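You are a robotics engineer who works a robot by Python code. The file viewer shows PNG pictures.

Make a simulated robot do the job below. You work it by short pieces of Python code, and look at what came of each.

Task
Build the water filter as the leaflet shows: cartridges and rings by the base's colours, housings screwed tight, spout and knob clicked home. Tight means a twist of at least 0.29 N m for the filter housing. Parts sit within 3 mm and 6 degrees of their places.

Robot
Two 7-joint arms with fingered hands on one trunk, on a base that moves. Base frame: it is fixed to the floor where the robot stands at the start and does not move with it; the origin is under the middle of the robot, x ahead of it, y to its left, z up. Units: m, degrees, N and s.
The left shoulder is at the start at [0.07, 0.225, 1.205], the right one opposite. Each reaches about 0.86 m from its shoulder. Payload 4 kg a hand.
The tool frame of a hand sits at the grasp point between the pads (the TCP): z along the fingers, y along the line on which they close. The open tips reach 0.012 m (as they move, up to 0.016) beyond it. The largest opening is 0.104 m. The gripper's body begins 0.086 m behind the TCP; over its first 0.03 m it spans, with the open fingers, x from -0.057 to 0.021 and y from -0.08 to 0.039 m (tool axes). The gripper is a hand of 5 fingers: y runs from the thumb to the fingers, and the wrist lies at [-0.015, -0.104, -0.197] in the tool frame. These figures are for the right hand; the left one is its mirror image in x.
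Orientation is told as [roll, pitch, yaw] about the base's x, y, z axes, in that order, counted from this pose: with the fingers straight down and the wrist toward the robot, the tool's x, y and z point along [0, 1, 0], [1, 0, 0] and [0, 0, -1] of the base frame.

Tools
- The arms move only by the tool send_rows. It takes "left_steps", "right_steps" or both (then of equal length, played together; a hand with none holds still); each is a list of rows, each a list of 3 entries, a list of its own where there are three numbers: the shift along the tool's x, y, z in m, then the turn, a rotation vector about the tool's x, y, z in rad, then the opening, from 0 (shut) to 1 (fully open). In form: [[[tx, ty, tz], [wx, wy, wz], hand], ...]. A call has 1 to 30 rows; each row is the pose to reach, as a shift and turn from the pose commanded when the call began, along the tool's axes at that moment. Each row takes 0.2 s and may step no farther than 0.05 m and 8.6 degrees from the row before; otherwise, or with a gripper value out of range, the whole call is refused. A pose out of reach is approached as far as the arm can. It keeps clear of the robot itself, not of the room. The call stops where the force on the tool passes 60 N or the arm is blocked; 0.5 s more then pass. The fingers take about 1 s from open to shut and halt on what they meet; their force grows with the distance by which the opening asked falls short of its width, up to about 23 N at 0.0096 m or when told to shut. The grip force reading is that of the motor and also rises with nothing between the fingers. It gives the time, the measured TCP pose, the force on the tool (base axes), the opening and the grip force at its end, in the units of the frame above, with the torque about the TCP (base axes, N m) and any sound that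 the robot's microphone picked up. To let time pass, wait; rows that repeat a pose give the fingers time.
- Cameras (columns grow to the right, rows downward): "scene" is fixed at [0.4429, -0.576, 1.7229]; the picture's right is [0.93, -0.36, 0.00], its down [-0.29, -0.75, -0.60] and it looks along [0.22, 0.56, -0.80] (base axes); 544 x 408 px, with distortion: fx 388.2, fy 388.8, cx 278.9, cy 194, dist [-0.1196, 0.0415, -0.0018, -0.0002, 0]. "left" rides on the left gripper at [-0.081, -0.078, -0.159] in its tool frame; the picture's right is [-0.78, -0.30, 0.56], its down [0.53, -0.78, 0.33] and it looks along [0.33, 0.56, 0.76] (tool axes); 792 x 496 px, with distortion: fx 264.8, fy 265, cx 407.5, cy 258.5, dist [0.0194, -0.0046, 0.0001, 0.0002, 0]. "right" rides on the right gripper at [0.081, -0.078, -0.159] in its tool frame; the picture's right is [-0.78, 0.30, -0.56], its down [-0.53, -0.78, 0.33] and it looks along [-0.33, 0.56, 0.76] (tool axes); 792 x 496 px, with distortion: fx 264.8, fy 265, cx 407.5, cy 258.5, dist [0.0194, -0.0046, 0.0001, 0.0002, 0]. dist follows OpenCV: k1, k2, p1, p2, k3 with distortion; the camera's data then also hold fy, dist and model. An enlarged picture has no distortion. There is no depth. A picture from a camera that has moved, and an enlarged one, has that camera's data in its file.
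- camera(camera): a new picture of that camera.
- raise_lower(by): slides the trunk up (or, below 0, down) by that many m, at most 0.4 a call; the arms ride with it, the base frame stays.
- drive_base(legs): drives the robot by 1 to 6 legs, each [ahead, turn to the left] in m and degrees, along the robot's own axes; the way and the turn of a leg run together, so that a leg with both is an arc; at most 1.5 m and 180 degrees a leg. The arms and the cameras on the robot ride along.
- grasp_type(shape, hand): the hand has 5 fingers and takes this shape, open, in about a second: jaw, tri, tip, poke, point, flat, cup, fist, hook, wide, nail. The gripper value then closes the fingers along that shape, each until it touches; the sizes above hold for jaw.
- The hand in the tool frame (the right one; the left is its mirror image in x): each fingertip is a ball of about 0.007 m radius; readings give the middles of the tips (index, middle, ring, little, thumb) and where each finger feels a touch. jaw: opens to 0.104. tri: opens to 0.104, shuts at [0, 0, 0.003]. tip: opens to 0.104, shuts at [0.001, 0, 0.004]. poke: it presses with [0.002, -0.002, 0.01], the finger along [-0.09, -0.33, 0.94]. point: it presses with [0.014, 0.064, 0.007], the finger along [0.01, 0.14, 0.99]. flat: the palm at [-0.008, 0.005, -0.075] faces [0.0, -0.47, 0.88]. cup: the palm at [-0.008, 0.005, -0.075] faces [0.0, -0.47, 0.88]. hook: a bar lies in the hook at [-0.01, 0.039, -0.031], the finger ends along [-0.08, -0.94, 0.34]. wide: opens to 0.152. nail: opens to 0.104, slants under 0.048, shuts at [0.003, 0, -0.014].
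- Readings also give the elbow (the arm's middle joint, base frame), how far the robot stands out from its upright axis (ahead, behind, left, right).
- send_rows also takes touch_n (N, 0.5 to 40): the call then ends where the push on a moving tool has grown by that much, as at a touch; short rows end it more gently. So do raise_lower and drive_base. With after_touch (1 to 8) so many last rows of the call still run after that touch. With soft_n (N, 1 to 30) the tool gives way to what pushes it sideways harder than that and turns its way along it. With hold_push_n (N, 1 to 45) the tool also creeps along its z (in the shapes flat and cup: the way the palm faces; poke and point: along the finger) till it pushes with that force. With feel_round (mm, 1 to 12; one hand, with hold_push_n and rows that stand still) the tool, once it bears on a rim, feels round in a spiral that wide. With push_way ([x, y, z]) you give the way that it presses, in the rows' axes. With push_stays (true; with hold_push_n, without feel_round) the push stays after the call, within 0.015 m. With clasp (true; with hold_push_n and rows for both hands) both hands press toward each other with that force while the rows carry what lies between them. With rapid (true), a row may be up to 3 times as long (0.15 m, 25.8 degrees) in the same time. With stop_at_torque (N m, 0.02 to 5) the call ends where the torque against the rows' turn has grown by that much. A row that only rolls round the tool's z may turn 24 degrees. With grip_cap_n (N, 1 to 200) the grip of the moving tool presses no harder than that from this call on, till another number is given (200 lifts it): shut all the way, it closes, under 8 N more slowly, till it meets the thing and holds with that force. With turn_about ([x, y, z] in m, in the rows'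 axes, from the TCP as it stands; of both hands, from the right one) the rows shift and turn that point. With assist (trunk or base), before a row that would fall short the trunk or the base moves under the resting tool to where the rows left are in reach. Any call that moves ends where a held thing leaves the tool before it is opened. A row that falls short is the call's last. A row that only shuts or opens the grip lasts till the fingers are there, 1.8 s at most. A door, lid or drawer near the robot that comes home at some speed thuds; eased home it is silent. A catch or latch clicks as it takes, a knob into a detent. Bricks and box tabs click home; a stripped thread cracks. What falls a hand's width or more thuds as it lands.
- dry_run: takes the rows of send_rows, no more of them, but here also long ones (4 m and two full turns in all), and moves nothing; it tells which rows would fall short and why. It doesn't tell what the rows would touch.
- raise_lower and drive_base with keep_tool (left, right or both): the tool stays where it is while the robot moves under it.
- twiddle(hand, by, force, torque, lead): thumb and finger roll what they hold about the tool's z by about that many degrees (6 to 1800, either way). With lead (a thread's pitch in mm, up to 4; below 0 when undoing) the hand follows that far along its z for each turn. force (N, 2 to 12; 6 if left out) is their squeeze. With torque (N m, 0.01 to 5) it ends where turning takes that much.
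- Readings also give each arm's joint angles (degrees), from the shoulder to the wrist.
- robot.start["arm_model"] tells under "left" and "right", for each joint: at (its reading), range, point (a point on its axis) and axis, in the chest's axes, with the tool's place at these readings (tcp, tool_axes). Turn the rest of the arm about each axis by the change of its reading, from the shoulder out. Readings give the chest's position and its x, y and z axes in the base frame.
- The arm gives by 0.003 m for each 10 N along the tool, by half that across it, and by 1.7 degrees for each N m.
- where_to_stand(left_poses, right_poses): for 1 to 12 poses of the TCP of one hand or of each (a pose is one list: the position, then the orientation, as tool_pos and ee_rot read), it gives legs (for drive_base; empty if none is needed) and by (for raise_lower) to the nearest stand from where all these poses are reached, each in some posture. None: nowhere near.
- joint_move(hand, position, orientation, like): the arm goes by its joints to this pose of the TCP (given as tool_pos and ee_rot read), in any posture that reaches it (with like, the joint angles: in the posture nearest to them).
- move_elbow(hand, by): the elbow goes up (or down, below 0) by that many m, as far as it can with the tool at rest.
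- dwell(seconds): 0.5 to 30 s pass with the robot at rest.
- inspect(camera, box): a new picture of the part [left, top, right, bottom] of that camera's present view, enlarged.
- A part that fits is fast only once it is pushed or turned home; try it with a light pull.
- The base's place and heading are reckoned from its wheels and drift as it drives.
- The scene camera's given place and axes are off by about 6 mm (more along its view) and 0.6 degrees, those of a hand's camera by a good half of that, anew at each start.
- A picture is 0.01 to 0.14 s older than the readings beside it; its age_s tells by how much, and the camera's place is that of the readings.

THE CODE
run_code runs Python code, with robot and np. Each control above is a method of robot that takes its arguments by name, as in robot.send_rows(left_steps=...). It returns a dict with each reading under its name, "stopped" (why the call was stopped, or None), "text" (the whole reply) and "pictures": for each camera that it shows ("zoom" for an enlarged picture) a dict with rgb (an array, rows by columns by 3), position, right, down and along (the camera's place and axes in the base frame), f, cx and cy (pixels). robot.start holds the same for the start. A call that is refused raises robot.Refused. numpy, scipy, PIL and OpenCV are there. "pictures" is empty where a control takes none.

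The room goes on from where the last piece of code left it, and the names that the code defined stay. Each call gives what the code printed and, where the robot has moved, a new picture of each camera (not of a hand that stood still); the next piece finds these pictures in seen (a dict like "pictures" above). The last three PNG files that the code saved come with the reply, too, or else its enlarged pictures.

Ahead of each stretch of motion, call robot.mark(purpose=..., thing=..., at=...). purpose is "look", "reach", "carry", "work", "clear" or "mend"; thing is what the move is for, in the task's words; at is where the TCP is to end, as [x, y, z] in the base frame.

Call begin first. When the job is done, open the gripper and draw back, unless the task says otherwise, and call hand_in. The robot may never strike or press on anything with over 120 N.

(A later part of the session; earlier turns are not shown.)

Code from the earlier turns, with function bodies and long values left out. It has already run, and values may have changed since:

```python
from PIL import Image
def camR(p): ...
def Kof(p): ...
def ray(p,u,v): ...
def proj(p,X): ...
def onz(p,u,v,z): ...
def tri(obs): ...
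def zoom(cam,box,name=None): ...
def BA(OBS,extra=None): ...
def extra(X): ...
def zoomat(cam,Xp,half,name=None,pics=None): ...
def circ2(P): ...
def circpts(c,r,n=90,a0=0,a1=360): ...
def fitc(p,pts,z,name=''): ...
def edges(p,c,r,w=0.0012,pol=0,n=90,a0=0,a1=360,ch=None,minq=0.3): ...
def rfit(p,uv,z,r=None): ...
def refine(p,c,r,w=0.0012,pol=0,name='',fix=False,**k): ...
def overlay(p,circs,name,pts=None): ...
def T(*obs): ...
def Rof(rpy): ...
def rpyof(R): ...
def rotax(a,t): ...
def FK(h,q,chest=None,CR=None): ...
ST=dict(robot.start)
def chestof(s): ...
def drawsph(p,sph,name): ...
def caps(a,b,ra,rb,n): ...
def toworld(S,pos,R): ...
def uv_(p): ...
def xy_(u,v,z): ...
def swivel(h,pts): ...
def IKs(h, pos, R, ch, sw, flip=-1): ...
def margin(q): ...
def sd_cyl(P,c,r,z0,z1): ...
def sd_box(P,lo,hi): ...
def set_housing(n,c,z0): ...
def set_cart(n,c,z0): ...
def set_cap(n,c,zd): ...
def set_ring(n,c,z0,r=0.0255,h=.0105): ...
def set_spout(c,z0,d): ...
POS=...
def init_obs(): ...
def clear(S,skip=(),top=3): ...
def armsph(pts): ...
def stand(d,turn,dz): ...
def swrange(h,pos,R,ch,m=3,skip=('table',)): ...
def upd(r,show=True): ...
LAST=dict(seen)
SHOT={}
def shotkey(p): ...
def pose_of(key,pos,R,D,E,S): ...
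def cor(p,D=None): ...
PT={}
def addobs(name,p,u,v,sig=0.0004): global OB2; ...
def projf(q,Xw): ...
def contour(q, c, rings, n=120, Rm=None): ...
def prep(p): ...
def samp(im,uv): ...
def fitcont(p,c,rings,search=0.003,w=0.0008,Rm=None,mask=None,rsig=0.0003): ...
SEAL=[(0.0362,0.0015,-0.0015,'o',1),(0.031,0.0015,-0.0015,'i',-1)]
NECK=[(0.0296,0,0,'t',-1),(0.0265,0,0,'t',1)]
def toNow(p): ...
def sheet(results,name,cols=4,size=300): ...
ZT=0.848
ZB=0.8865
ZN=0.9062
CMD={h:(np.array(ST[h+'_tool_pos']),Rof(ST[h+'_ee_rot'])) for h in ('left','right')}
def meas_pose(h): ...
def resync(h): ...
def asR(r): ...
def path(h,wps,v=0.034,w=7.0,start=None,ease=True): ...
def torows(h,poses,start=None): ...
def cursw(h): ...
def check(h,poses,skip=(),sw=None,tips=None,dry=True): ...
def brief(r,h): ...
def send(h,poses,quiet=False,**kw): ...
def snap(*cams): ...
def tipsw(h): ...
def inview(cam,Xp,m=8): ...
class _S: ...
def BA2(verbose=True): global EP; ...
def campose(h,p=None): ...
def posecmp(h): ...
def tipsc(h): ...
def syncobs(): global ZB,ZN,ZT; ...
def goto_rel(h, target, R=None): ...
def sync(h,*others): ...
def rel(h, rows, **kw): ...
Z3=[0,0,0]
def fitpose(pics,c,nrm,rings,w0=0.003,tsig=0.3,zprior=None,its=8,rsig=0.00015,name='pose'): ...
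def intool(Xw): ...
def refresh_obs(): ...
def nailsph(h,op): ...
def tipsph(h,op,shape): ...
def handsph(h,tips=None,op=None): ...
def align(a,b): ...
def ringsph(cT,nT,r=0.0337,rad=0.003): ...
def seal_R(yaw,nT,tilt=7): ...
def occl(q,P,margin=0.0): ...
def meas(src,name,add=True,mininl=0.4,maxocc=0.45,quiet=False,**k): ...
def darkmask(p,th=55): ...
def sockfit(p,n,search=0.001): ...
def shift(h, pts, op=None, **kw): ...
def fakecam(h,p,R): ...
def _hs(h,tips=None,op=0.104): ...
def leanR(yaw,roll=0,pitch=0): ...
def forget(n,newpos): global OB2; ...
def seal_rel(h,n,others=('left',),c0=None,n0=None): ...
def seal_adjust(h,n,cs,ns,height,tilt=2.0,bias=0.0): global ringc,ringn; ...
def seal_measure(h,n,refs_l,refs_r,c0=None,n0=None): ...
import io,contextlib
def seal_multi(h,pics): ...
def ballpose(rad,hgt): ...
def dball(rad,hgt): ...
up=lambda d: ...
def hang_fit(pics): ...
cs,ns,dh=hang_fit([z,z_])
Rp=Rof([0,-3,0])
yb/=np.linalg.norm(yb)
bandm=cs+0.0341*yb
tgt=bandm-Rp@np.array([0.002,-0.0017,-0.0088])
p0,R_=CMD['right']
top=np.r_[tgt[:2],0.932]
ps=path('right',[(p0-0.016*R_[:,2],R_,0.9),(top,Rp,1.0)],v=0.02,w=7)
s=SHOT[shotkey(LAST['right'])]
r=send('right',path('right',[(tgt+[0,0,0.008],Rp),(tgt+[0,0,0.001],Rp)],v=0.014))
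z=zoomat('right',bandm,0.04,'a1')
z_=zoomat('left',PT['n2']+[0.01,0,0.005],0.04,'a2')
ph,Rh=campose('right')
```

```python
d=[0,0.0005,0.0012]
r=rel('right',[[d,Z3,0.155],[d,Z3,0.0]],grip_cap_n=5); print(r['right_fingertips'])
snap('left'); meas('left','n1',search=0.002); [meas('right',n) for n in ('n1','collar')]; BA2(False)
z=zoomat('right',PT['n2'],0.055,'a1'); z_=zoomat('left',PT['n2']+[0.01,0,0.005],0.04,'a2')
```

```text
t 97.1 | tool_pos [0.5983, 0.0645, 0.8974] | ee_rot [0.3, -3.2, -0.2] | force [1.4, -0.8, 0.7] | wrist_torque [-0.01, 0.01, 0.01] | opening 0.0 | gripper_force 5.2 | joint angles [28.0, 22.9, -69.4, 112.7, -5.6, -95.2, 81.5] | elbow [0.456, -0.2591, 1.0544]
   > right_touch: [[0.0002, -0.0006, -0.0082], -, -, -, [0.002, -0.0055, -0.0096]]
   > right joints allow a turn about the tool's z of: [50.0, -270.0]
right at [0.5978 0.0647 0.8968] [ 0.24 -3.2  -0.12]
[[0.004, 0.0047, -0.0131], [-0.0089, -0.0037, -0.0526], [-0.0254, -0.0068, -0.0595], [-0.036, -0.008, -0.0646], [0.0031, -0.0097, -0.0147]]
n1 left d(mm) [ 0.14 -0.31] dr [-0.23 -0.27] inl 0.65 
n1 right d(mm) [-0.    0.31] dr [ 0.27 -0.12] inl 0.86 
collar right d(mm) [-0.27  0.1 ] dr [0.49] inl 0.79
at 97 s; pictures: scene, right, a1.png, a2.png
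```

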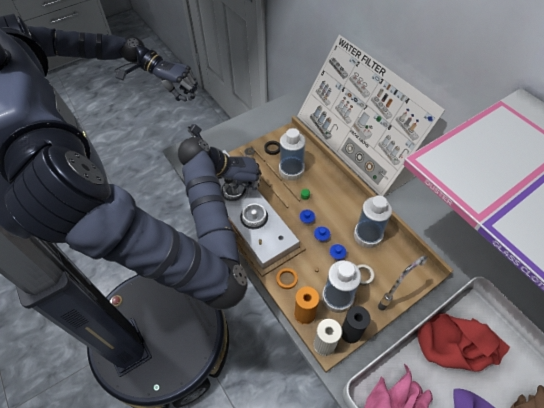

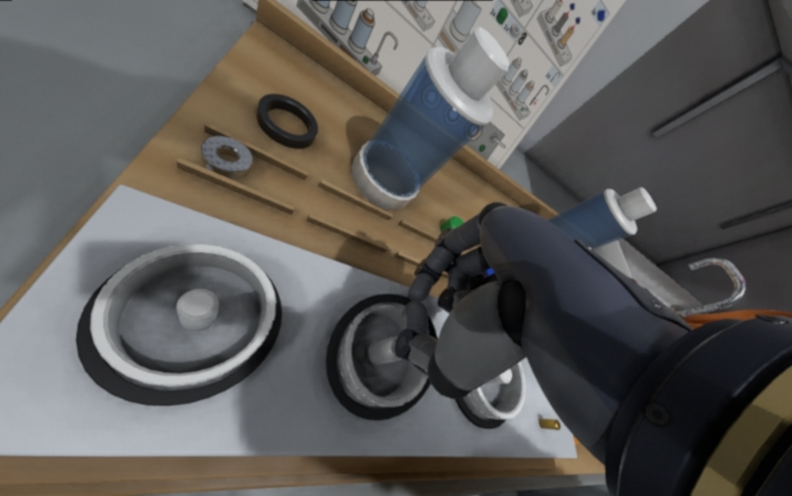

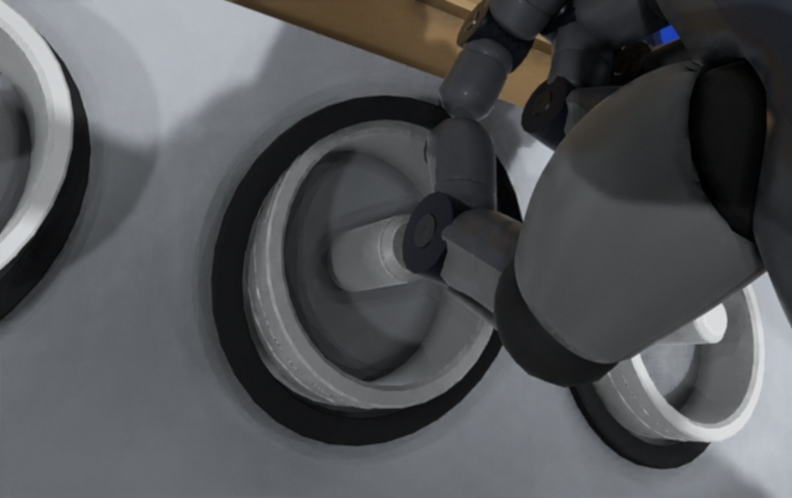

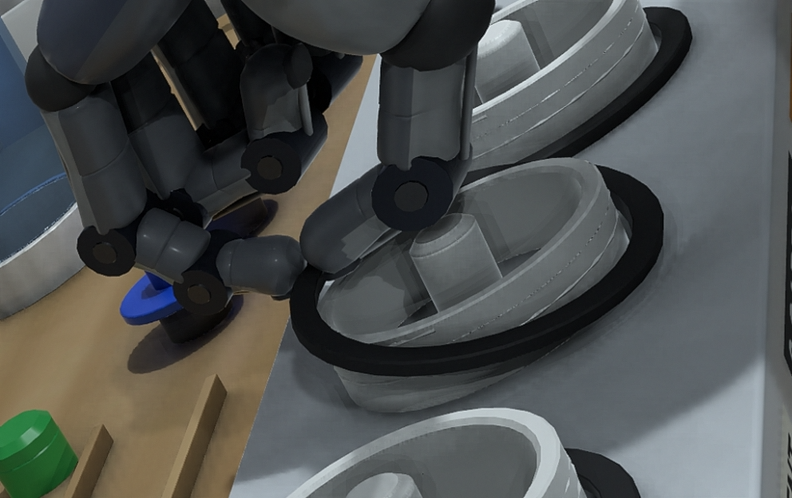

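```python
cs,ns,out=fitpose([z,z_],cs,ns,SEAL,w0=0.003); print((cs-PT['n2'])*1000)
ph,Rh=campose('right'); s=SHOT[shotkey(z)]; pht=ph+s[:3]
ringc=Rh.T@(cs-pht); ringn=Rh.T@ns
def ringpose(nn,centre):
    A=align(ns,nn); Rn=A@Rh; return centre-Rn@ringc-s[:3],Rn
ps=[]; t0=np.degrees(np.arccos(ns[2])); X1=np.array([1.,0,0])
hb0=cs[2]+0.0341*np.sin(np.radians(t0))
for f in (0.3,0.65,1.0):
    t=np.radians(t0+(6-t0)*f); nn=ns*(1-f)+f*np.array([-np.sin(np.radians(6)),0,np.cos(np.radians(6))]); nn/=np.linalg.norm(nn)
    cc_=PT['n2']+(cs-PT['n2'])*(1-f); cc_[2]=hb0+0.0008*np.sin(np.pi*f)-0.0341*np.sin(t)
    ps.append(ringpose(nn,cc_)+(0.0,)); print((ps[-1][0]-ph)*1000,rpyof(ps[-1][1]),(cc_-PT['n2'])*1000)
CMD['right']=(ph,Rh)
r=send('right',ps); sync('right')
cs,ns,Yw=seal_measure('right','n2',('n1',),('n1','collar'))
```

```text
pose c [0.5617 0.0688 0.8955] n [-0.3078  0.0106  0.9514] tilt 17.9 inl [np.float64(0.65), np.float64(0.67)] dr [[-0.08, 0.12], [-0.08, -0.12]]
[-2.0213  0.0327 -4.4502]
[0.6358 0.0009 0.429 ] [ 0.4144  0.3681 -0.1038] [-1.4149  0.0229 -1.7561]
[1.1979 0.0111 0.2713] [ 0.6223  4.5558 -0.0723] [-0.7075  0.0114  0.7386]
[ 1.5687  0.031  -0.603 ] [ 0.8333  8.7242 -0.0255] [0.    0.    2.487]
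t 98.1 | tool_pos [0.6002, 0.0647, 0.8968] | ee_rot [0.6, 8.9, 0.1] | force [0.3, 0.2, -0.1] | wrist_torque [0.01, 0.01, -0.02] | opening 0.0 | gripper_force 5.1 | joint angles [29.6, 21.9, -62.4, 109.6, 9.3, -95.9, 76.0] | elbow [0.4647, -0.2524, 1.0573]
   > right_touch: [[-0.0007, 0.0002, -0.0073], -, -, -, [0.0006, -0.0055, -0.0076]]
   > right joints allow a turn about the tool's z of: [30.0, -240.0]
   cmd [0.5994 0.0647 0.8962] [ 0.83  8.72 -0.03]
right at [0.5997 0.0661 0.8971] [ 0.65  8.95 -0.04]
n1 left d(mm) [ 0.7  -0.99] dr [0.27 0.3 ] inl 0.65 
n1 right d(mm) [1.12 0.73] dr [0.6  0.14] inl 0.88 
collar right d(mm) [1.49 0.86] dr [0.53] inl 0.48 
pose c [0.5626 0.0693 0.9027] n [-0.0968  0.022   0.9951] tilt 5.7 inl [np.float64(0.72)] dr [[-0.09, 0.11]]
own   rel (tool x,y,z) mm [ 0.55 -1.17 -2.83] [ 0.0219 -0.0968 -0.9951]
pose c [0.5627 0.0687 0.9011] n [-0.0894  0.0224  0.9957] tilt 5.3 inl [np.float64(0.7), np.float64(0.47)] dr [[0.17, 0.3], [0.16, -0.15]]
joint rel (tool x,y,z) mm [-0.07 -1.04 -1.29] [ 0.0223 -0.0894 -0.9957]
at 98 s; pictures: scene, right, a1.png, a2.png
```

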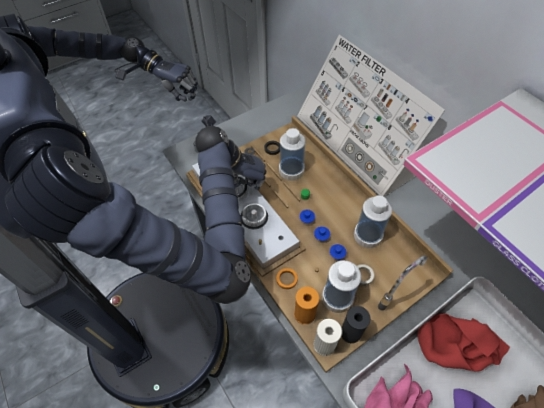

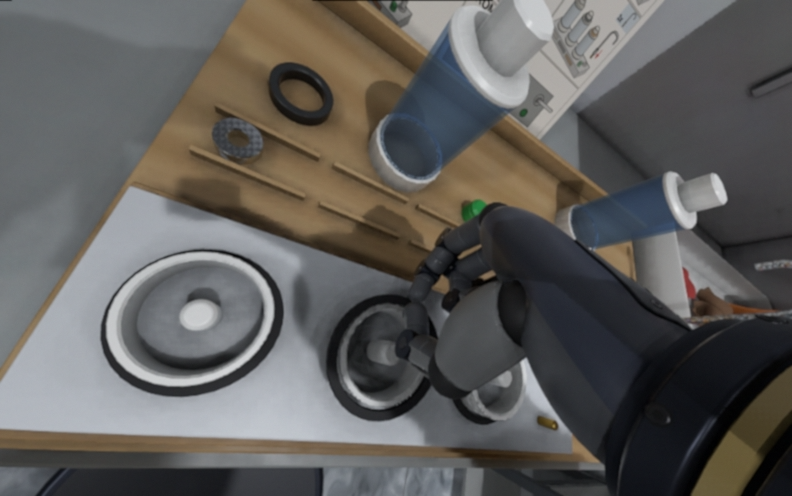

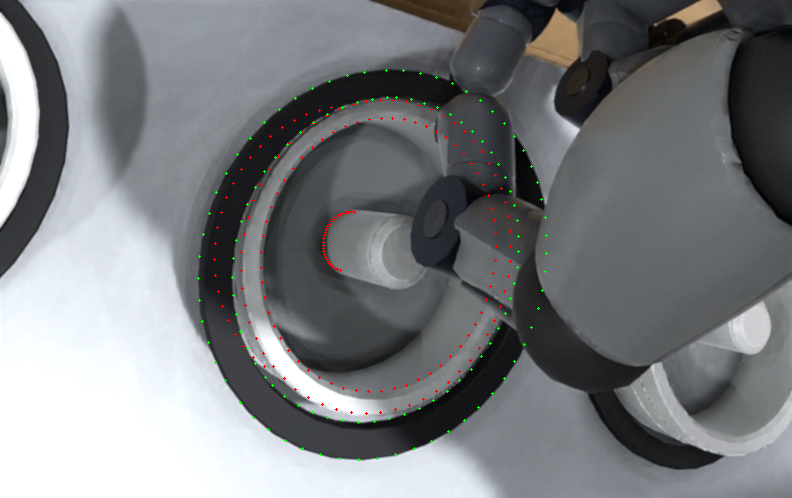

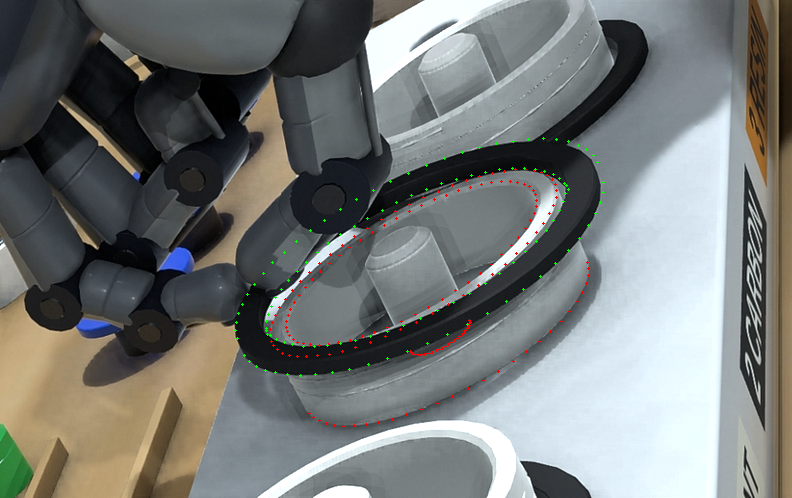

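```python
r=shift('right',[[0.0006,0,-0.0015],[0.0010,0,-0.0032]],touch_n=3)
snap('left'); z=zoomat('right',PT['n2'],0.05); z_=zoomat('left',PT['n2'],0.04)
for p in (z,z_):
    res=fitcont(p,PT['n2'],NECK,search=0.002); print(p['cam'],(res['c']-PT['n2'])*1000,res['inl'])
    c1,n1_,out=fitpose([p],cs+[0.001,0,-0.003],ns,SEAL,w0=0.003); print('rel',(c1-res['c'])*1000)
Image.fromarray(z['rgb']).save('a1.png');Image.fromarray(z_['rgb']).save('a2.png')
```

```text
t 98.9 | tool_pos [0.6004, 0.065, 0.8934] | ee_rot [0.6, 8.8, 0.0] | force [-0.3, -1.3, 0.2] | wrist_torque [0.02, -0.02, -0.01] | opening 0.0 | gripper_force 5.0 | joint angles [29.5, 21.9, -62.4, 109.0, 9.1, -95.3, 76.0] | elbow [0.4611, -0.2504, 1.0554]
   > right_touch: [[0.0001, -0.0005, -0.0082], -, -, -, [0.0008, -0.005, -0.0079]]
   > right joints allow a turn about the tool's z of: [30.0, -240.0]
right at [0.6017 0.0666 0.8926] [0.67 8.76 0.05]
right [1.5501 1.1404 0.    ] 0.55
pose c [0.5656 0.0704 0.8985] n [-0.1014  0.0197  0.9947] tilt 5.9 inl [np.float64(0.64)] dr [[-0.1, 0.12]]
rel [ 0.2579  0.5008 -1.3916]
left [ 0.5547 -0.9162  0.    ] 0.475
pose c [0.5652 0.0672 0.898 ] n [-0.1059  0.0272  0.994 ] tilt 6.3 inl [np.float64(0.58)] dr [[0.04, -0.06]]
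rel [ 0.8783 -0.5894 -1.821 ]
at 99 s; pictures: scene, right, a1.png, a2.png
```

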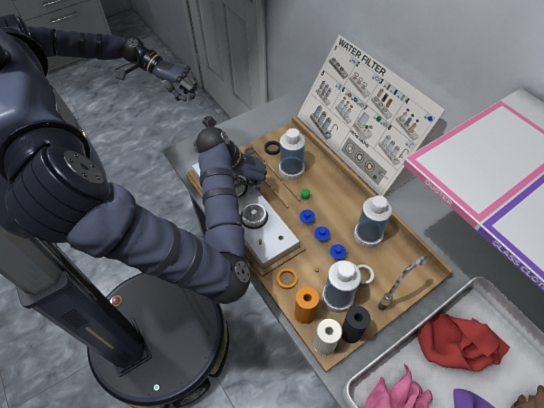

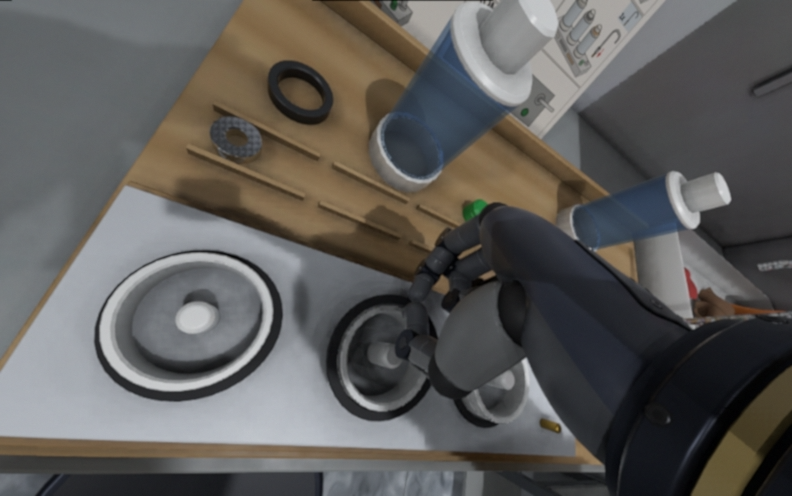

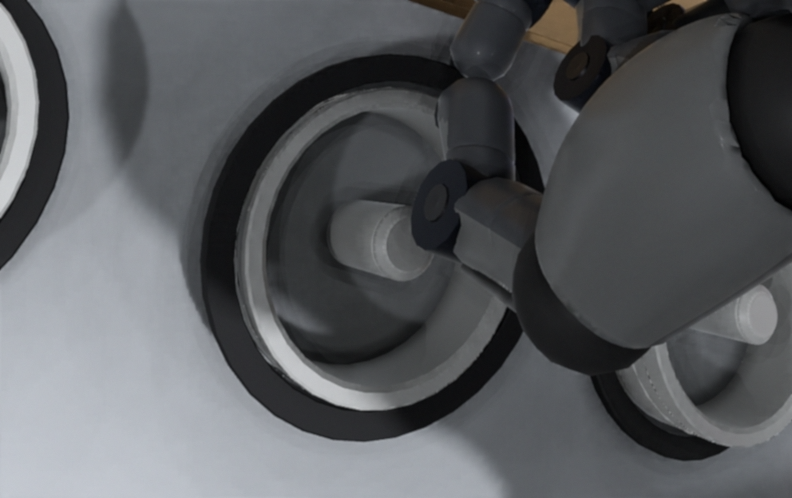

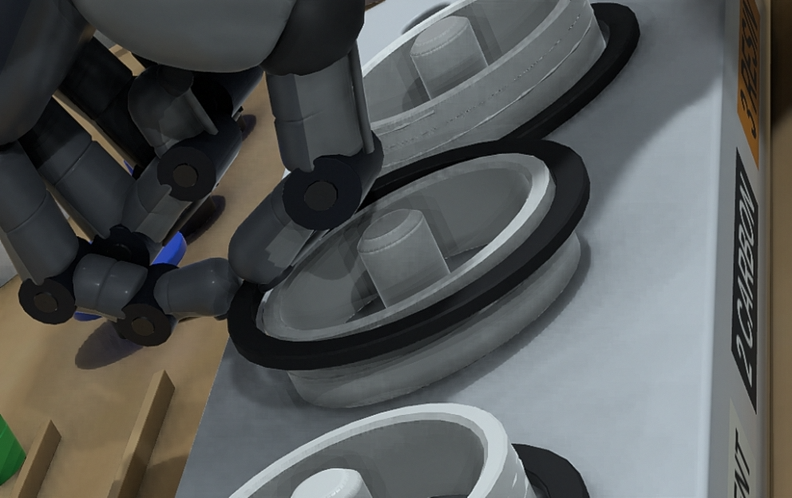

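```python
r=rel('right',[[Z3,[np.radians(3.0)*(1 if (CMD['right'][1]@rotax([1,0,0],0.05))[0,2]<CMD['right'][1][0,2] else -1),0,0],0.0]],turn_about=[0.001,-0.003,-0.008])
snap('left'); z_=zoomat('left',PT['n2'],0.04,'a3')
r=rel('right',[[Z3,Z3,0.2]],grip_cap_n=200); snap('left')
z=zoomat('right',PT['n2']-[0,0,0.005],0.05,'a1'); z_=zoomat('left',PT['n2']-[0,0,0.005],0.04,'a2')
```

```text
t 99.5 | tool_pos [0.6004, 0.065, 0.8941] | ee_rot [0.6, 11.8, 0.0] | force [-1.0, 1.1, 0.1] | wrist_torque [0.01, 0.0, 0.01] | opening 0.0 | gripper_force 4.7 | joint angles [29.8, 21.5, -61.0, 108.0, 12.3, -95.7, 74.8] | elbow [0.4669, -0.2518, 1.0585]
   > right_touch: [[0.0003, 0.0002, -0.0075], -, -, -, [0.0006, -0.005, -0.0073]]
   > right joints allow a turn about the tool's z of: [30.0, -240.0]
right at [0.5999 0.0653 0.8921] [ 0.63 11.68  0.02]
t 101.0 | tool_pos [0.6004, 0.0648, 0.8942] | ee_rot [0.8, 11.7, 0.0] | force [-0.6, 0.0, 0.2] | wrist_torque [0.03, 0.02, -0.02] | opening 0.0216 | gripper_force 0.2 | joint angles [29.8, 21.6, -60.9, 108.0, 12.4, -95.6, 74.8] | elbow [0.4669, -0.2518, 1.0585]
   > left_mean force: [0.08, 0.04, -0.08]
   > right_mean force: [0.18, -0.07, -0.03]
   > right joints allow a turn about the tool's z of: [30.0, -240.0]
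right at [0.5998 0.0649 0.8923] [ 0.69 11.69  0.01]
at 101 s; pictures: scene, right, a3.png, a1.png, a2.png
```

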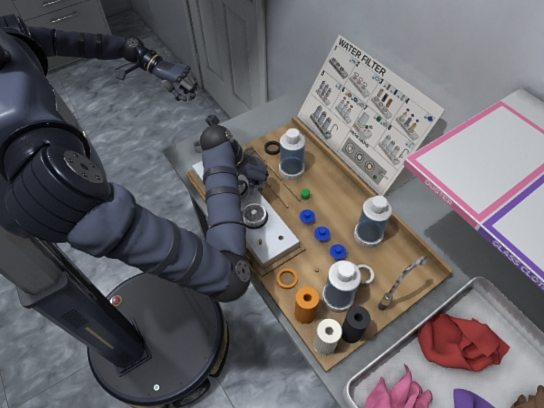

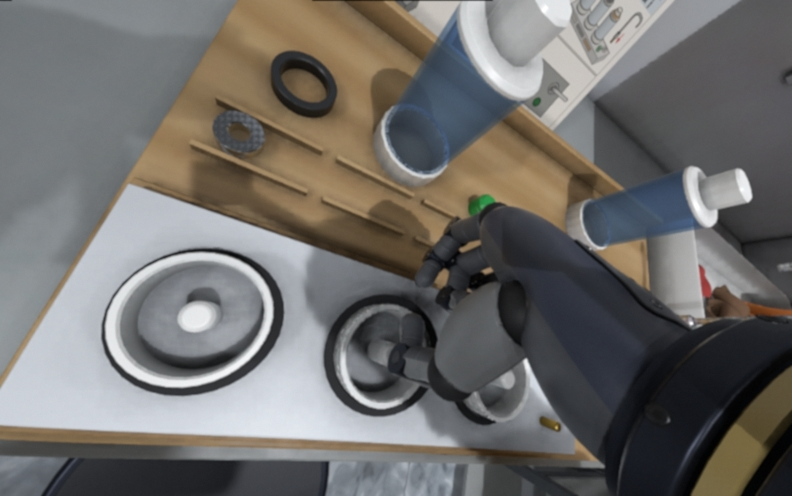

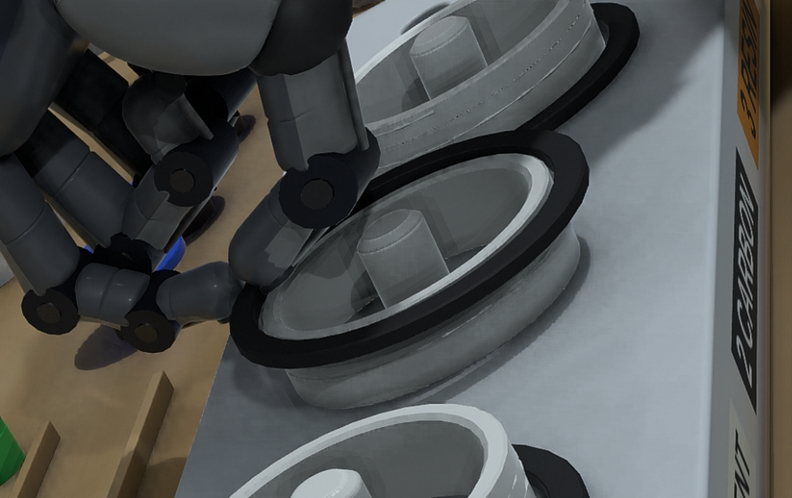

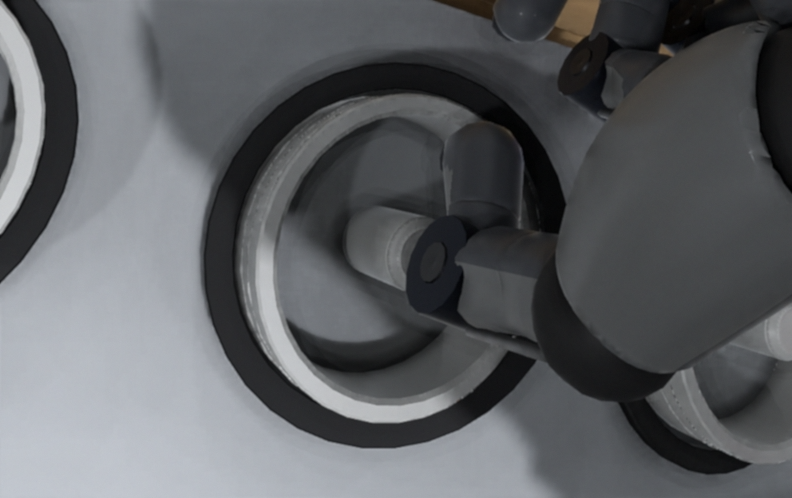

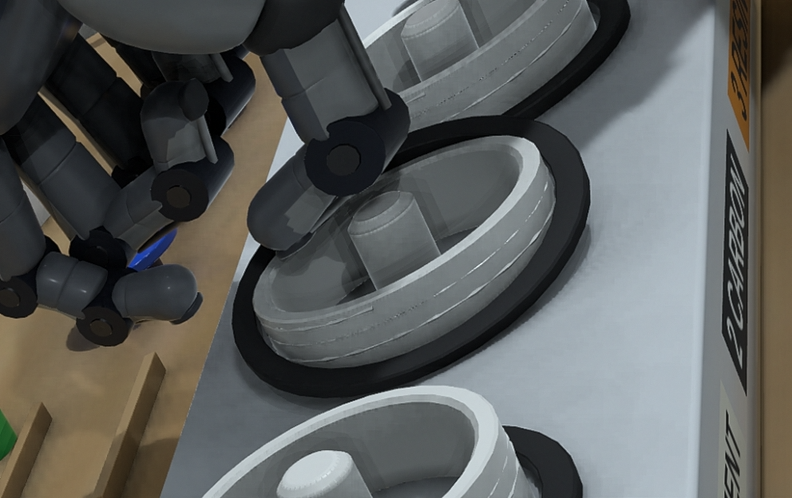

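```python
def fitany(pics,n,azs=range(0,360,45),tls=(0,12),dz=-0.01):
    best=None
    for tl in tls:
        for az in (azs if tl else [0]):
            nn=np.r_[-np.sin(np.radians(tl))*np.array([np.cos(np.radians(az)),np.sin(np.radians(az))]),np.cos(np.radians(tl))]
            with contextlib.redirect_stdout(io.StringIO()): c_,n_,out=fitpose(pics,PT[n]+[0,0,dz],nn,SEAL,w0=0.004,its=7)
            s=sum(o[1]['inl'] for o in out)
            if best is None or s>best[0]: best=(s,c_,n_,out)
    s,cs,ns,out=best; dh=-ns.copy(); dh[2]=0; dh/=np.linalg.norm(dh); tl=np.arccos(ns[2])
    print('score',s,'centre',(cs-PT[n])*1000,'tilt',np.degrees(tl),'high az',np.degrees(np.arctan2(dh[1],dh[0])),'high band mid vs rim',(cs[2]-ZN+0.034*np.sin(tl))*1000,'low vs base',(cs[2]-ZB-0.034*np.sin(tl))*1000)
    sheet(out,'a3',2,600); return cs,ns,dh
meas('left','n1',search=0.002); [meas('right',n) for n in ('n1','collar')]; meas(z,'n2'); meas(z_,'n2'); BA2(False)
cs,ns,dh=fitany([z,z_],'n2',azs=(-130,-90,-50))
```

```text
n1 left d(mm) [ 0.66 -0.95] dr [0.32 0.35] inl 0.63 
n1 right d(mm) [ 0.76 -0.69] dr [ 0.3  -0.14] inl 0.93 
collar right d(mm) [-0.1  -0.52] dr [0.18] inl 0.43 
n2 right d(mm) [ 0.88 -0.62] dr [ 0.31 -0.04] inl 0.54 
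n2 left d(mm) [ 0.49 -0.69] dr [0.31 0.12] inl 0.53 
score 1.3041666666666667 centre [ 0.1914  0.3277 -7.1386] tilt 17.055088391555383 high az -63.646080528993615 high band mid vs rim 2.831998188761141 low vs base 2.6939126669765847
at 101 s; pictures: a3.png
```

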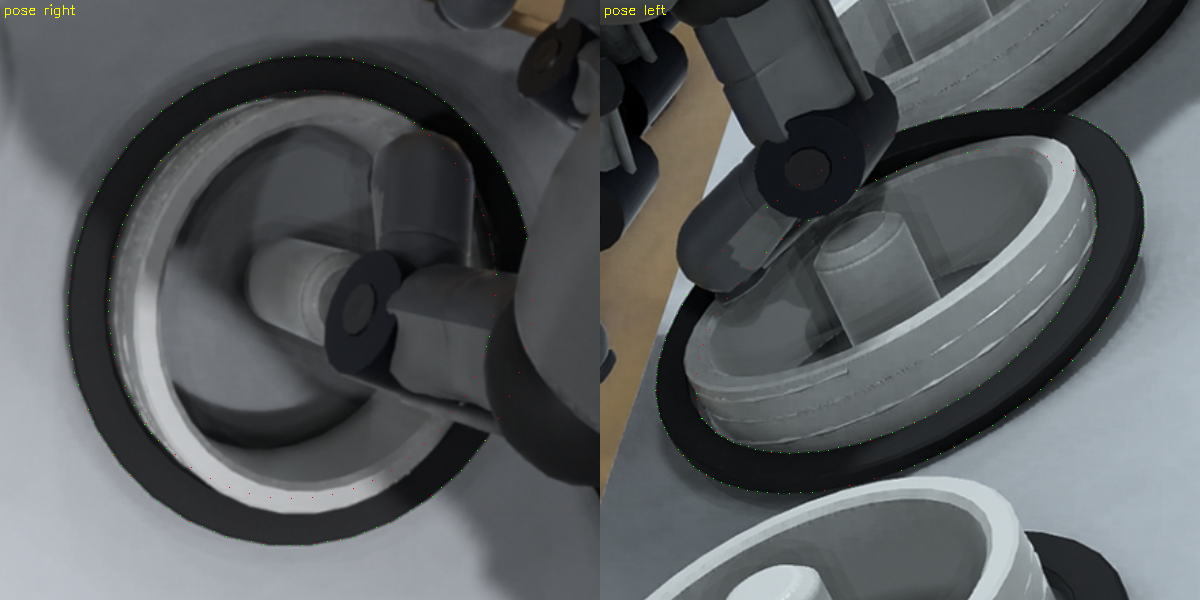

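```python
refresh_obs(); set_ring('rw',PT['wring'],ZT,0.026)
ZC=PT['white'][2]; print('cart top',ZC,ZC-ZT)
def grip_scan(h,c,z,op,shape,skip,yaws,pitch=0,off=(0,0)):
    for yaw in yaws:
        R=Rof([0,pitch,yaw]); p=np.r_[c[:2],z]-R@np.array([off[0],off[1],0])
        S=toworld(nailsph(h,op) if shape=='nail' else tipsph(h,op,shape),p,R)
        sr=swrange(h,p,R,chestof(ST))
        print(' ',yaw,clear(S,skip=skip,top=2),'sw',(sr[0][0],sr[-1][0]) if sr else None,min([x[1] for x in sr if 40<=x[0]<=80],default=None))
print('orange'); grip_scan('right',POS['orange'],ZC-0.02,0.064,'tri',('orange',),range(0,91,15))
print('white'); grip_scan('right',POS['white'],ZC-0.02,0.064,'tri',('orange','white'),range(0,106,15))
print('black'); grip_scan('right',POS['black'],ZC-0.02,0.064,'tri',('orange','white','black'),range(-15,76,15))
for yaw in (30,45,60):
    print(yaw,proj(fakecam('right',np.r_[POS['orange'][:2],1.0],Rof([0,0,yaw])),[PT['n1'],PT['n2'],PT['n3']]).round())
```

```text
spout holder c [ 0.7903 -0.3565] z 0.8411441996231671 D 0.0196 err 0.0003
ZT,ZB,ZN 0.8411441996231671 0.8799881756950318 0.8997666448517682 wall 0.8804721204603495
cart top 0.9451716653999488 0.10402746577678168
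orange
  0 [(-0.0059, 'h3', 22), (0.0277, 'white', 44)] sw (0, 120) (0.152, 'orange')
  15 [(-0.0065, 'h3', 36), (0.0296, 'white', 43)] sw (0, 120) (0.1519, 'orange')
  30 [(-0.0044, 'h3', 36), (0.0318, 'white', 43)] sw (0, 120) (0.1487, 'white')
  45 [(0.0023, 'h3', 45), (0.0329, 'white', 30)] sw (0, 120) (0.1417, 'white')
  60 [(0.002, 'h3', 45), (0.0213, 'white', 30)] sw (10, 120) (0.1368, 'white')
  75 [(0.0039, 'h3', 45), (0.0113, 'white', 30)] sw (20, 120) (0.1299, 'white')
  90 [(0.0053, 'white', 30), (0.0087, 'h3', 44)] sw (30, 120) (0.1257, 'white')
white
  0 [(-0.0078, 'black', 24), (0.0421, 'h3', 22)] sw (0, 120) (0.1519, 'white')
  15 [(-0.0093, 'black', 38), (0.0316, 'h3', 22)] sw (0, 120) (0.1519, 'white')
  30 [(-0.0063, 'black', 38), (0.0246, 'h3', 22)] sw (0, 120) (0.1519, 'white')
  45 [(0.0021, 'black', 37), (0.0229, 'h3', 22)] sw (0, 120) (0.1519, 'white')
  60 [(0.0134, 'black', 38), (0.0222, 'h3', 36)] sw (10, 120) (0.1487, 'white')
  75 [(0.0219, 'black', 42), (0.0242, 'h3', 36)] sw (30, 120) (0.1448, 'white')
  90 [(0.0223, 'h3', 45), (0.0247, 'black', 41)] sw (40, 120) (0.1386, 'white')
  105 [(0.0212, 'h3', 45), (0.0252, 'black', 40)] sw (50, 120) (0.1406, 'white')
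black
  -15 [(0.0262, 'bin', 39), (0.0404, 'spout', 22)] sw (0, 120) (0.1307, 'h3')
  0 [(0.0342, 'spout', 22), (0.0344, 'bin', 39)] sw (0, 120) (0.1321, 'white')
  15 [(0.0319, 'h3', 21), (0.0342, 'spout', 22)] sw (0, 120) (0.1324, 'white')
  30 [(0.0191, 'h3', 22), (0.0327, 'spout', 36)] sw (0, 120) (0.1333, 'white')
  45 [(0.0067, 'h3', 22), (0.0333, 'bin', 32)] sw (0, 120) (0.1347, 'white')
  60 [(-0.0031, 'h3', 22), (0.0258, 'bin', 32)] sw (0, 120) (0.1336, 'white')
  75 [(-0.0075, 'h3', 22), (0.0203, 'bin', 32)] sw (10, 120) (0.1336, 'white')
30 [[ -17. -108.]
 [  77.   -7.]
 [ 170.   90.]]
45 [[161. -64.]
 [206.  14.]
 [252.  93.]]
60 [[280. -13.]
 [297.  44.]
 [317. 107.]]
at 101 s; pictures: none, as the robot has not moved
```

```python
print('orange later'); grip_scan('right',POS['orange'],ZC-0.018,0.062,'tri',('orange','white','black'),(-45,-35,-25,90,105,120))
RW=Rof([0,0,66]); waitR=np.r_[POS['white'][:2],ZC+0.05]
p0,R_=CMD['right']
ps=path('right',[(p0+[0,0,0.025],R_,0.2),(xy_(0.55,-0.20,1.0),Rof([0,3,25]),0.5),(xy_(0.51,-0.40,1.02),52,0.9),(waitR,RW,1.0)],v=0.034)
check('right',ps)
Rp=Rof([0,3,np.degrees(np.arctan2(dh[1],dh[0]))]); yb=np.cross(np.cross(ns,dh),ns); yb/=np.linalg.norm(yb)
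bandm=cs+0.0341*yb; tgt=bandm-Rp@np.array([-0.002,-0.0017,-0.0092]); print(tgt,(bandm-PT['n2'])*1000)
sync('left')
pl=path('left',[(xy_(0.59,0.10,0.96),Rof([0,-12,-55]),0.155),(tgt+[0,0.01,0.04],Rp),(tgt+[0,0,0.012],Rp)],v=0.032)
print(IKs('left',tgt,Rp,chestof(ST),-50))
```

```text
orange later
  -45 [(0.0173, 'h3', 22), (0.0743, 'table', 39)] sw (0, 110) (0.1538, 'orange')
  -35 [(0.0093, 'h3', 22), (0.0743, 'table', 39)] sw (0, 110) (0.1538, 'orange')
  -25 [(0.0024, 'h3', 22), (0.0743, 'table', 39)] sw (0, 110) (0.1538, 'orange')
  90 [(0.0102, 'h3', 44), (0.0719, 'ro', 25)] sw (30, 120) (0.1273, 'white')
  105 [(0.0118, 'h3', 43), (0.0705, 'ro', 39)] sw (40, 120) (0.1196, 'h3')
  120 [(0.0156, 'h3', 43), (0.0709, 'ro', 39)] sw (50, 120) (0.1077, 'h3')
17 rows; clearance: [('hand', 's2', 0.0113, 0, 30), ('hand', 'base', 0.0241, 0, 19), ('hand', 'h3', 0.0336, 16, 25), ('hand', 'orange', 0.0417, 16, 25), ('hand', 'white', 0.0505, 16, 25), ('hand', 's3', 0.0513, 0, 44)]
end q [-11.  45.  38.  96.  81. -97. -66.]
dry: every row is in reach
right fingertips at the last pose, as now bent (base frame): [[0.63, -0.369, 1.008], [0.632, -0.394, 1.043], [0.646, -0.402, 1.052], [0.655, -0.409, 1.057], [0.615, -0.402, 1.01]]
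[0.5807 0.0396 0.8934] [ 14.6632 -28.8845   2.8626]
left at [0.5281 0.3771 0.9696] [ -0.2 -27.6 -44.8]
[ 38.6521  16.6729 -68.598   96.9115  47.5199 -62.7222 -10.1201]
at 101 s; pictures: scene
```

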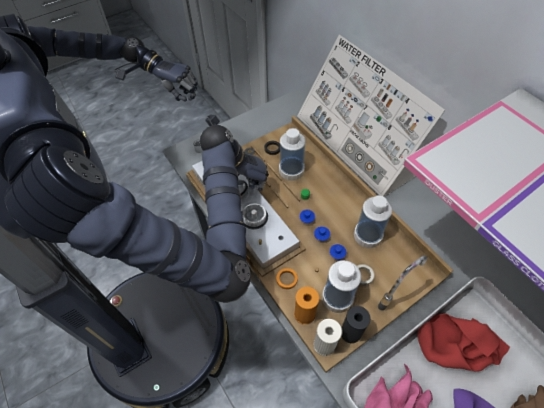

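```python
robot.mark(purpose='clear',thing='seal ring on the second socket',at=waitR.tolist())
r=send('right',ps); sync('right','scene','left')
CMD['left']=campose('left')
pl=path('left',[(xy_(0.59,0.10,0.96),Rof([0,-12,-55]),0.155),(tgt+[0,0.01,0.04],Rp),(tgt+[0,0,0.010],Rp)],v=0.032)
check('left',pl)
zs=zoomat('scene',PT['n2'],0.045)
RS=[meas('right',n) for n in ('orange','black','white','n3','hole','oring','d2','d3')]+[meas('scene',n) for n in ('n1','n3')]
sheet([x for x in RS if x],'a1',5,220)
```

```text
t 105.0 | tool_pos [0.6269, -0.3838, 0.9959] | ee_rot [0.2, -0.4, 66.0] | force [0.2, 0.2, -0.4] | wrist_torque [0.01, 0.01, -0.01] | opening 0.0976 | gripper_force 0.0 | joint angles [39.4, 100.1, -71.7, 96.1, 141.2, -45.4, -86.5] | elbow [0.3362, -0.5106, 1.3596]
   > right joints allow a turn about the tool's z of: [80.0, -130.0]
   cmd [ 0.6256 -0.3862  0.9952] [ 0.  0. 66.]
right at [ 0.6251 -0.3848  0.9956] [ 0.2  -0.33 66.09]
14 rows; clearance: [('hand', 's2', 0.0094, 13, 30), ('hand', 's3', 0.0146, 13, 21), ('hand', 'base', 0.0296, 13, 19), ('hand', 's1', 0.0558, 8, 29), ('hand', 'cup', 0.0943, 3, 32), ('hand', 'table', 0.1227, 1, 32)]
end q [  67.   19. -103.   98.   58.  -41.   12.]
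dry: every row is in reach
left fingertips at the last pose, as now bent (base frame): [[0.583, 0.028, 0.915], [0.586, 0.046, 0.951], [0.6, 0.056, 0.958], [0.609, 0.062, 0.965], [0.572, 0.051, 0.918]]
orange right d(mm) [-0.11 -1.4 ] dr [0.46 0.34] inl 0.41 
black right d(mm) [ 0.67 -1.86] dr [0.41 0.71] inl 0.29 REJECT
white right d(mm) [-0.13 -1.18] dr [0.14 0.06] inl 0.41 
n3 right d(mm) [-0.28 -3.05] dr [0.17 0.11] inl 0.63 
hole right d(mm) [-0.24 -2.97] dr [-0.1] inl 0.98 
oring right d(mm) [ 0.15 -3.02] dr [ 0.17 -0.34] inl 0.55 
d2 right d(mm) [-0.54 -3.07] dr [-0.22] inl 0.79 
d3 right d(mm) [-0.19 -2.84] dr [-0.1] inl 0.47 
n1 scene d(mm) [0.02 0.11] dr [-0.03  0.04] inl 0.71 
n3 scene d(mm) [ 0.09 -0.22] dr [0.03 0.06] inl 0.72
at 105 s; pictures: scene, right, a1.png
```

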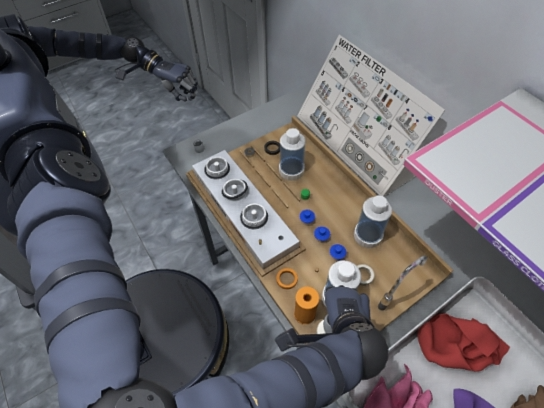

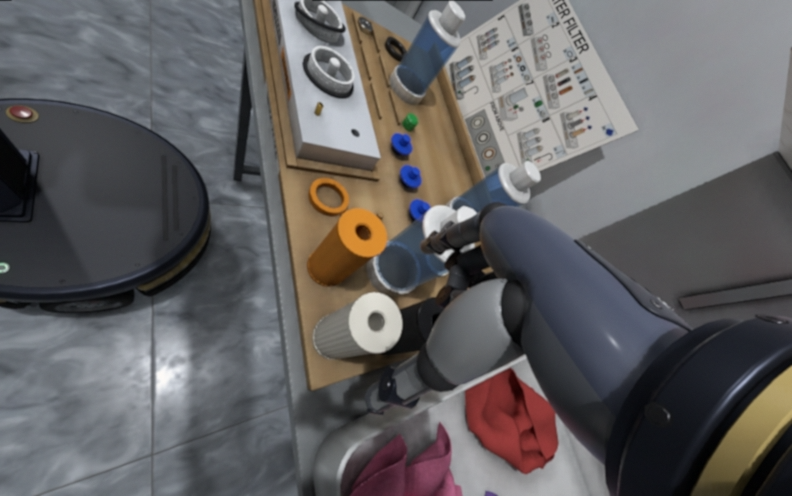

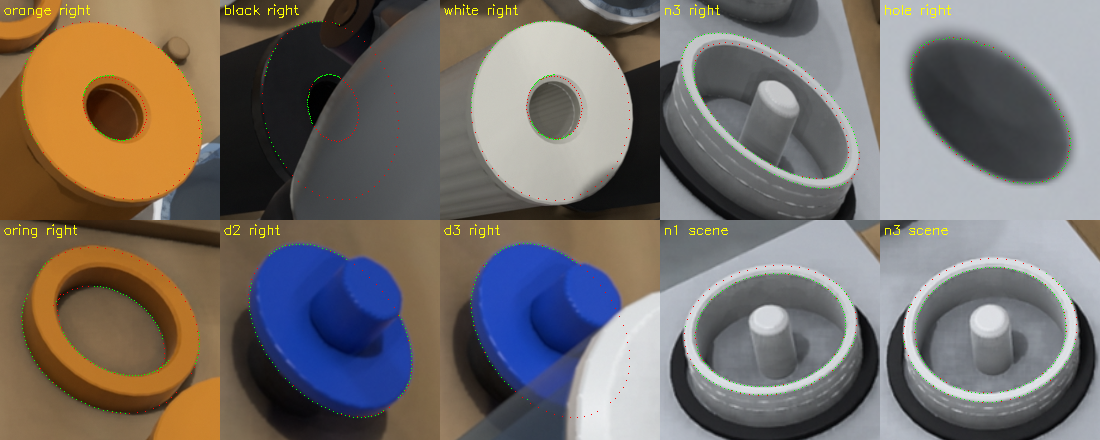

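```python
BA2(['n1','n2','n3','hole','white','orange','black']); syncobs()
zr_=zoomat('right',PT['n2'],0.045)
cs,ns,out=fitpose([z_,zs,zr_],cs,ns,SEAL,w0=0.002); print((cs-PT['n2'])*1000)
dh=-ns.copy(); dh[2]=0; dh/=np.linalg.norm(dh); yb=np.cross(np.cross(ns,dh),ns); yb/=np.linalg.norm(yb); bandm=cs+0.0341*yb
Rp=Rof([0,3,np.degrees(np.arctan2(dh[1],dh[0]))]); tgt=bandm-Rp@np.array([-0.002,-0.0017,-0.0092]); print(tgt,(bandm-PT['n2'])*1000)
pl=path('left',[(xy_(0.59,0.10,0.96),Rof([0,-12,-55]),0.155),(tgt+[0,0.01,0.04],Rp),(tgt+[0,0,0.008],Rp)],v=0.032)
robot.mark(purpose='mend',thing='seal ring caught on the second socket',at=tgt.tolist())
r=send('left',pl); print(r['left_fingertips']); sync('left','right','scene')
RS=[meas('left',n) for n in ('n1','n3','hole','d1','d2','knob','oring')]; BA2(False)
ph,Rh=campose('left'); print('band in tool',Rh.T@(bandm-ph-SHOT[shotkey(LAST['left'])][:3]),SHOT[shotkey(LAST['left'])])
z=zoomat('left',bandm,0.045,'a1'); zr_=zoomat('right',PT['n2']+[0,0,0.005],0.04,'a2'); zs=zoomat('scene',PT['n2'],0.045,'a3')
```

```text
hole [ 0.6285 -0.1119  0.8799] [0.2, 0.1, 0.0, 0.1, 0.1]
orange [ 0.613  -0.3049  0.9455] [0.1, 0.3]
white [ 0.6261 -0.3867  0.9455] [0.1, 0.1, 0.1, 0.4]
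black [ 0.6942 -0.3839  0.9455] [0.1, 0.1, 0.1]
n1 [0.5414 0.1657 0.8998] [0.1, 0.0, 0.0, 0.0, 0.1, 0.2, 0.1, 0.1, 0.1, 0.1, 0.0, 0.0, 0.1, 0.0, 0.1, 0.0, 0.0, 0.0, 0.1, 0.0, 0.1, 0.0, 0.0, 0.0, 0.0, 0.0, 0.2, 0.0, 0.0, 0.1, 0.0, 0.0, 0.0, 0.1, 0.0, 0.1, 0.1, 0.1]
n2 [0.564  0.0683 0.8999] [0.1, 0.1, 0.1, 0.1, 0.0, 0.1, 0.0, 0.0, 0.1, 0.0, 0.1, 0.0, 0.1, 0.0, 0.1, 0.1, 0.1, 0.2]
n3 [ 0.5866 -0.0292  0.8998] [0.2, 0.0, 0.1, 0.1, 0.1, 0.0, 0.0, 0.0, 0.2, 0.0, 0.2]
cost 68.0 EP [-0.0017  0.0014 -0.0001  0.0043]
{'scene': array([ 0.0031, -0.0051, -0.0047,  0.0036, -0.0005,  0.0065]), 'left': array([ 0.0019,  0.0002, -0.0005, -0.0049, -0.0037, -0.0025]), 'right': array([-0.0028,  0.0019,  0.0056, -0.0028, -0.0001,  0.0023])}
shots [('l', [-0.1, 0.2, -0.4, 0.3, 0.2, 0.0]), ('r', [-0.9, -0.6, -0.3, -0.2, 0.4, 0.1]), ('l', [-0.1, 0.2, -0.3, 0.2, 0.1, -0.0]), ('r', [-0.6, 0.5, 0.2, 0.2, 0.0, -0.3]), ('r', [-0.1, 0.6, 0.4, 1.0, -0.1, 0.2])]
pose c [0.5639 0.0693 0.8931] n [-0.1305  0.2635  0.9558] tilt 17.1 inl [np.float64(0.66), np.float64(0.5), np.float64(0.25)] dr [[-0.1, -0.08], [0.06, 0.01], [0.01, -0.09]]
[-0.0797  0.9897 -6.7412]
[0.5807 0.0399 0.8939] [ 14.3814 -28.2186   3.2868]
t 108.3 | tool_pos [0.5788, 0.0401, 0.9019] | ee_rot [-0.2, 3.1, -63.6] | force [0.0, 0.2, 0.7] | wrist_torque [-0.03, -0.01, 0.0] | opening 0.0164 | gripper_force 0.1 | joint angles [38.1, 16.7, -66.9, 98.3, 47.5, -64.8, -10.3] | elbow [0.3599, 0.3725, 1.0747]
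   > left joints allow a turn about the tool's z of: [140.0, -90.0]
   cmd [0.5807 0.0399 0.9019] [  0.     3.   -63.66]
[[-0.0032, 0.0153, -0.0142], [0.0078, -0.004, -0.0463], [0.0251, -0.0066, -0.0548], [0.0361, -0.0092, -0.0617], [-0.0028, -0.0162, -0.0151]]
left at [0.5783 0.0418 0.9015] [ -0.03   3.11 -63.6 ]
n3 left d(mm) [-1.07  1.71] dr [-0.07 -0.08] inl 0.69 
hole left d(mm) [-1.2   1.76] dr [-0.07] inl 0.98 
d2 left d(mm) [-1.39  1.57] dr [-0.06] inl 0.72 
oring left d(mm) [-0.32  0.73] dr [-0.05  0.54] inl 0.38 REJECT
band in tool [-0.0006  0.0007 -0.0011] [ 0.0003 -0.0007  0.0005 -0.0003 -0.0001  0.0001]
at 108 s; pictures: scene, left, a1.png, a2.png, a3.png
```

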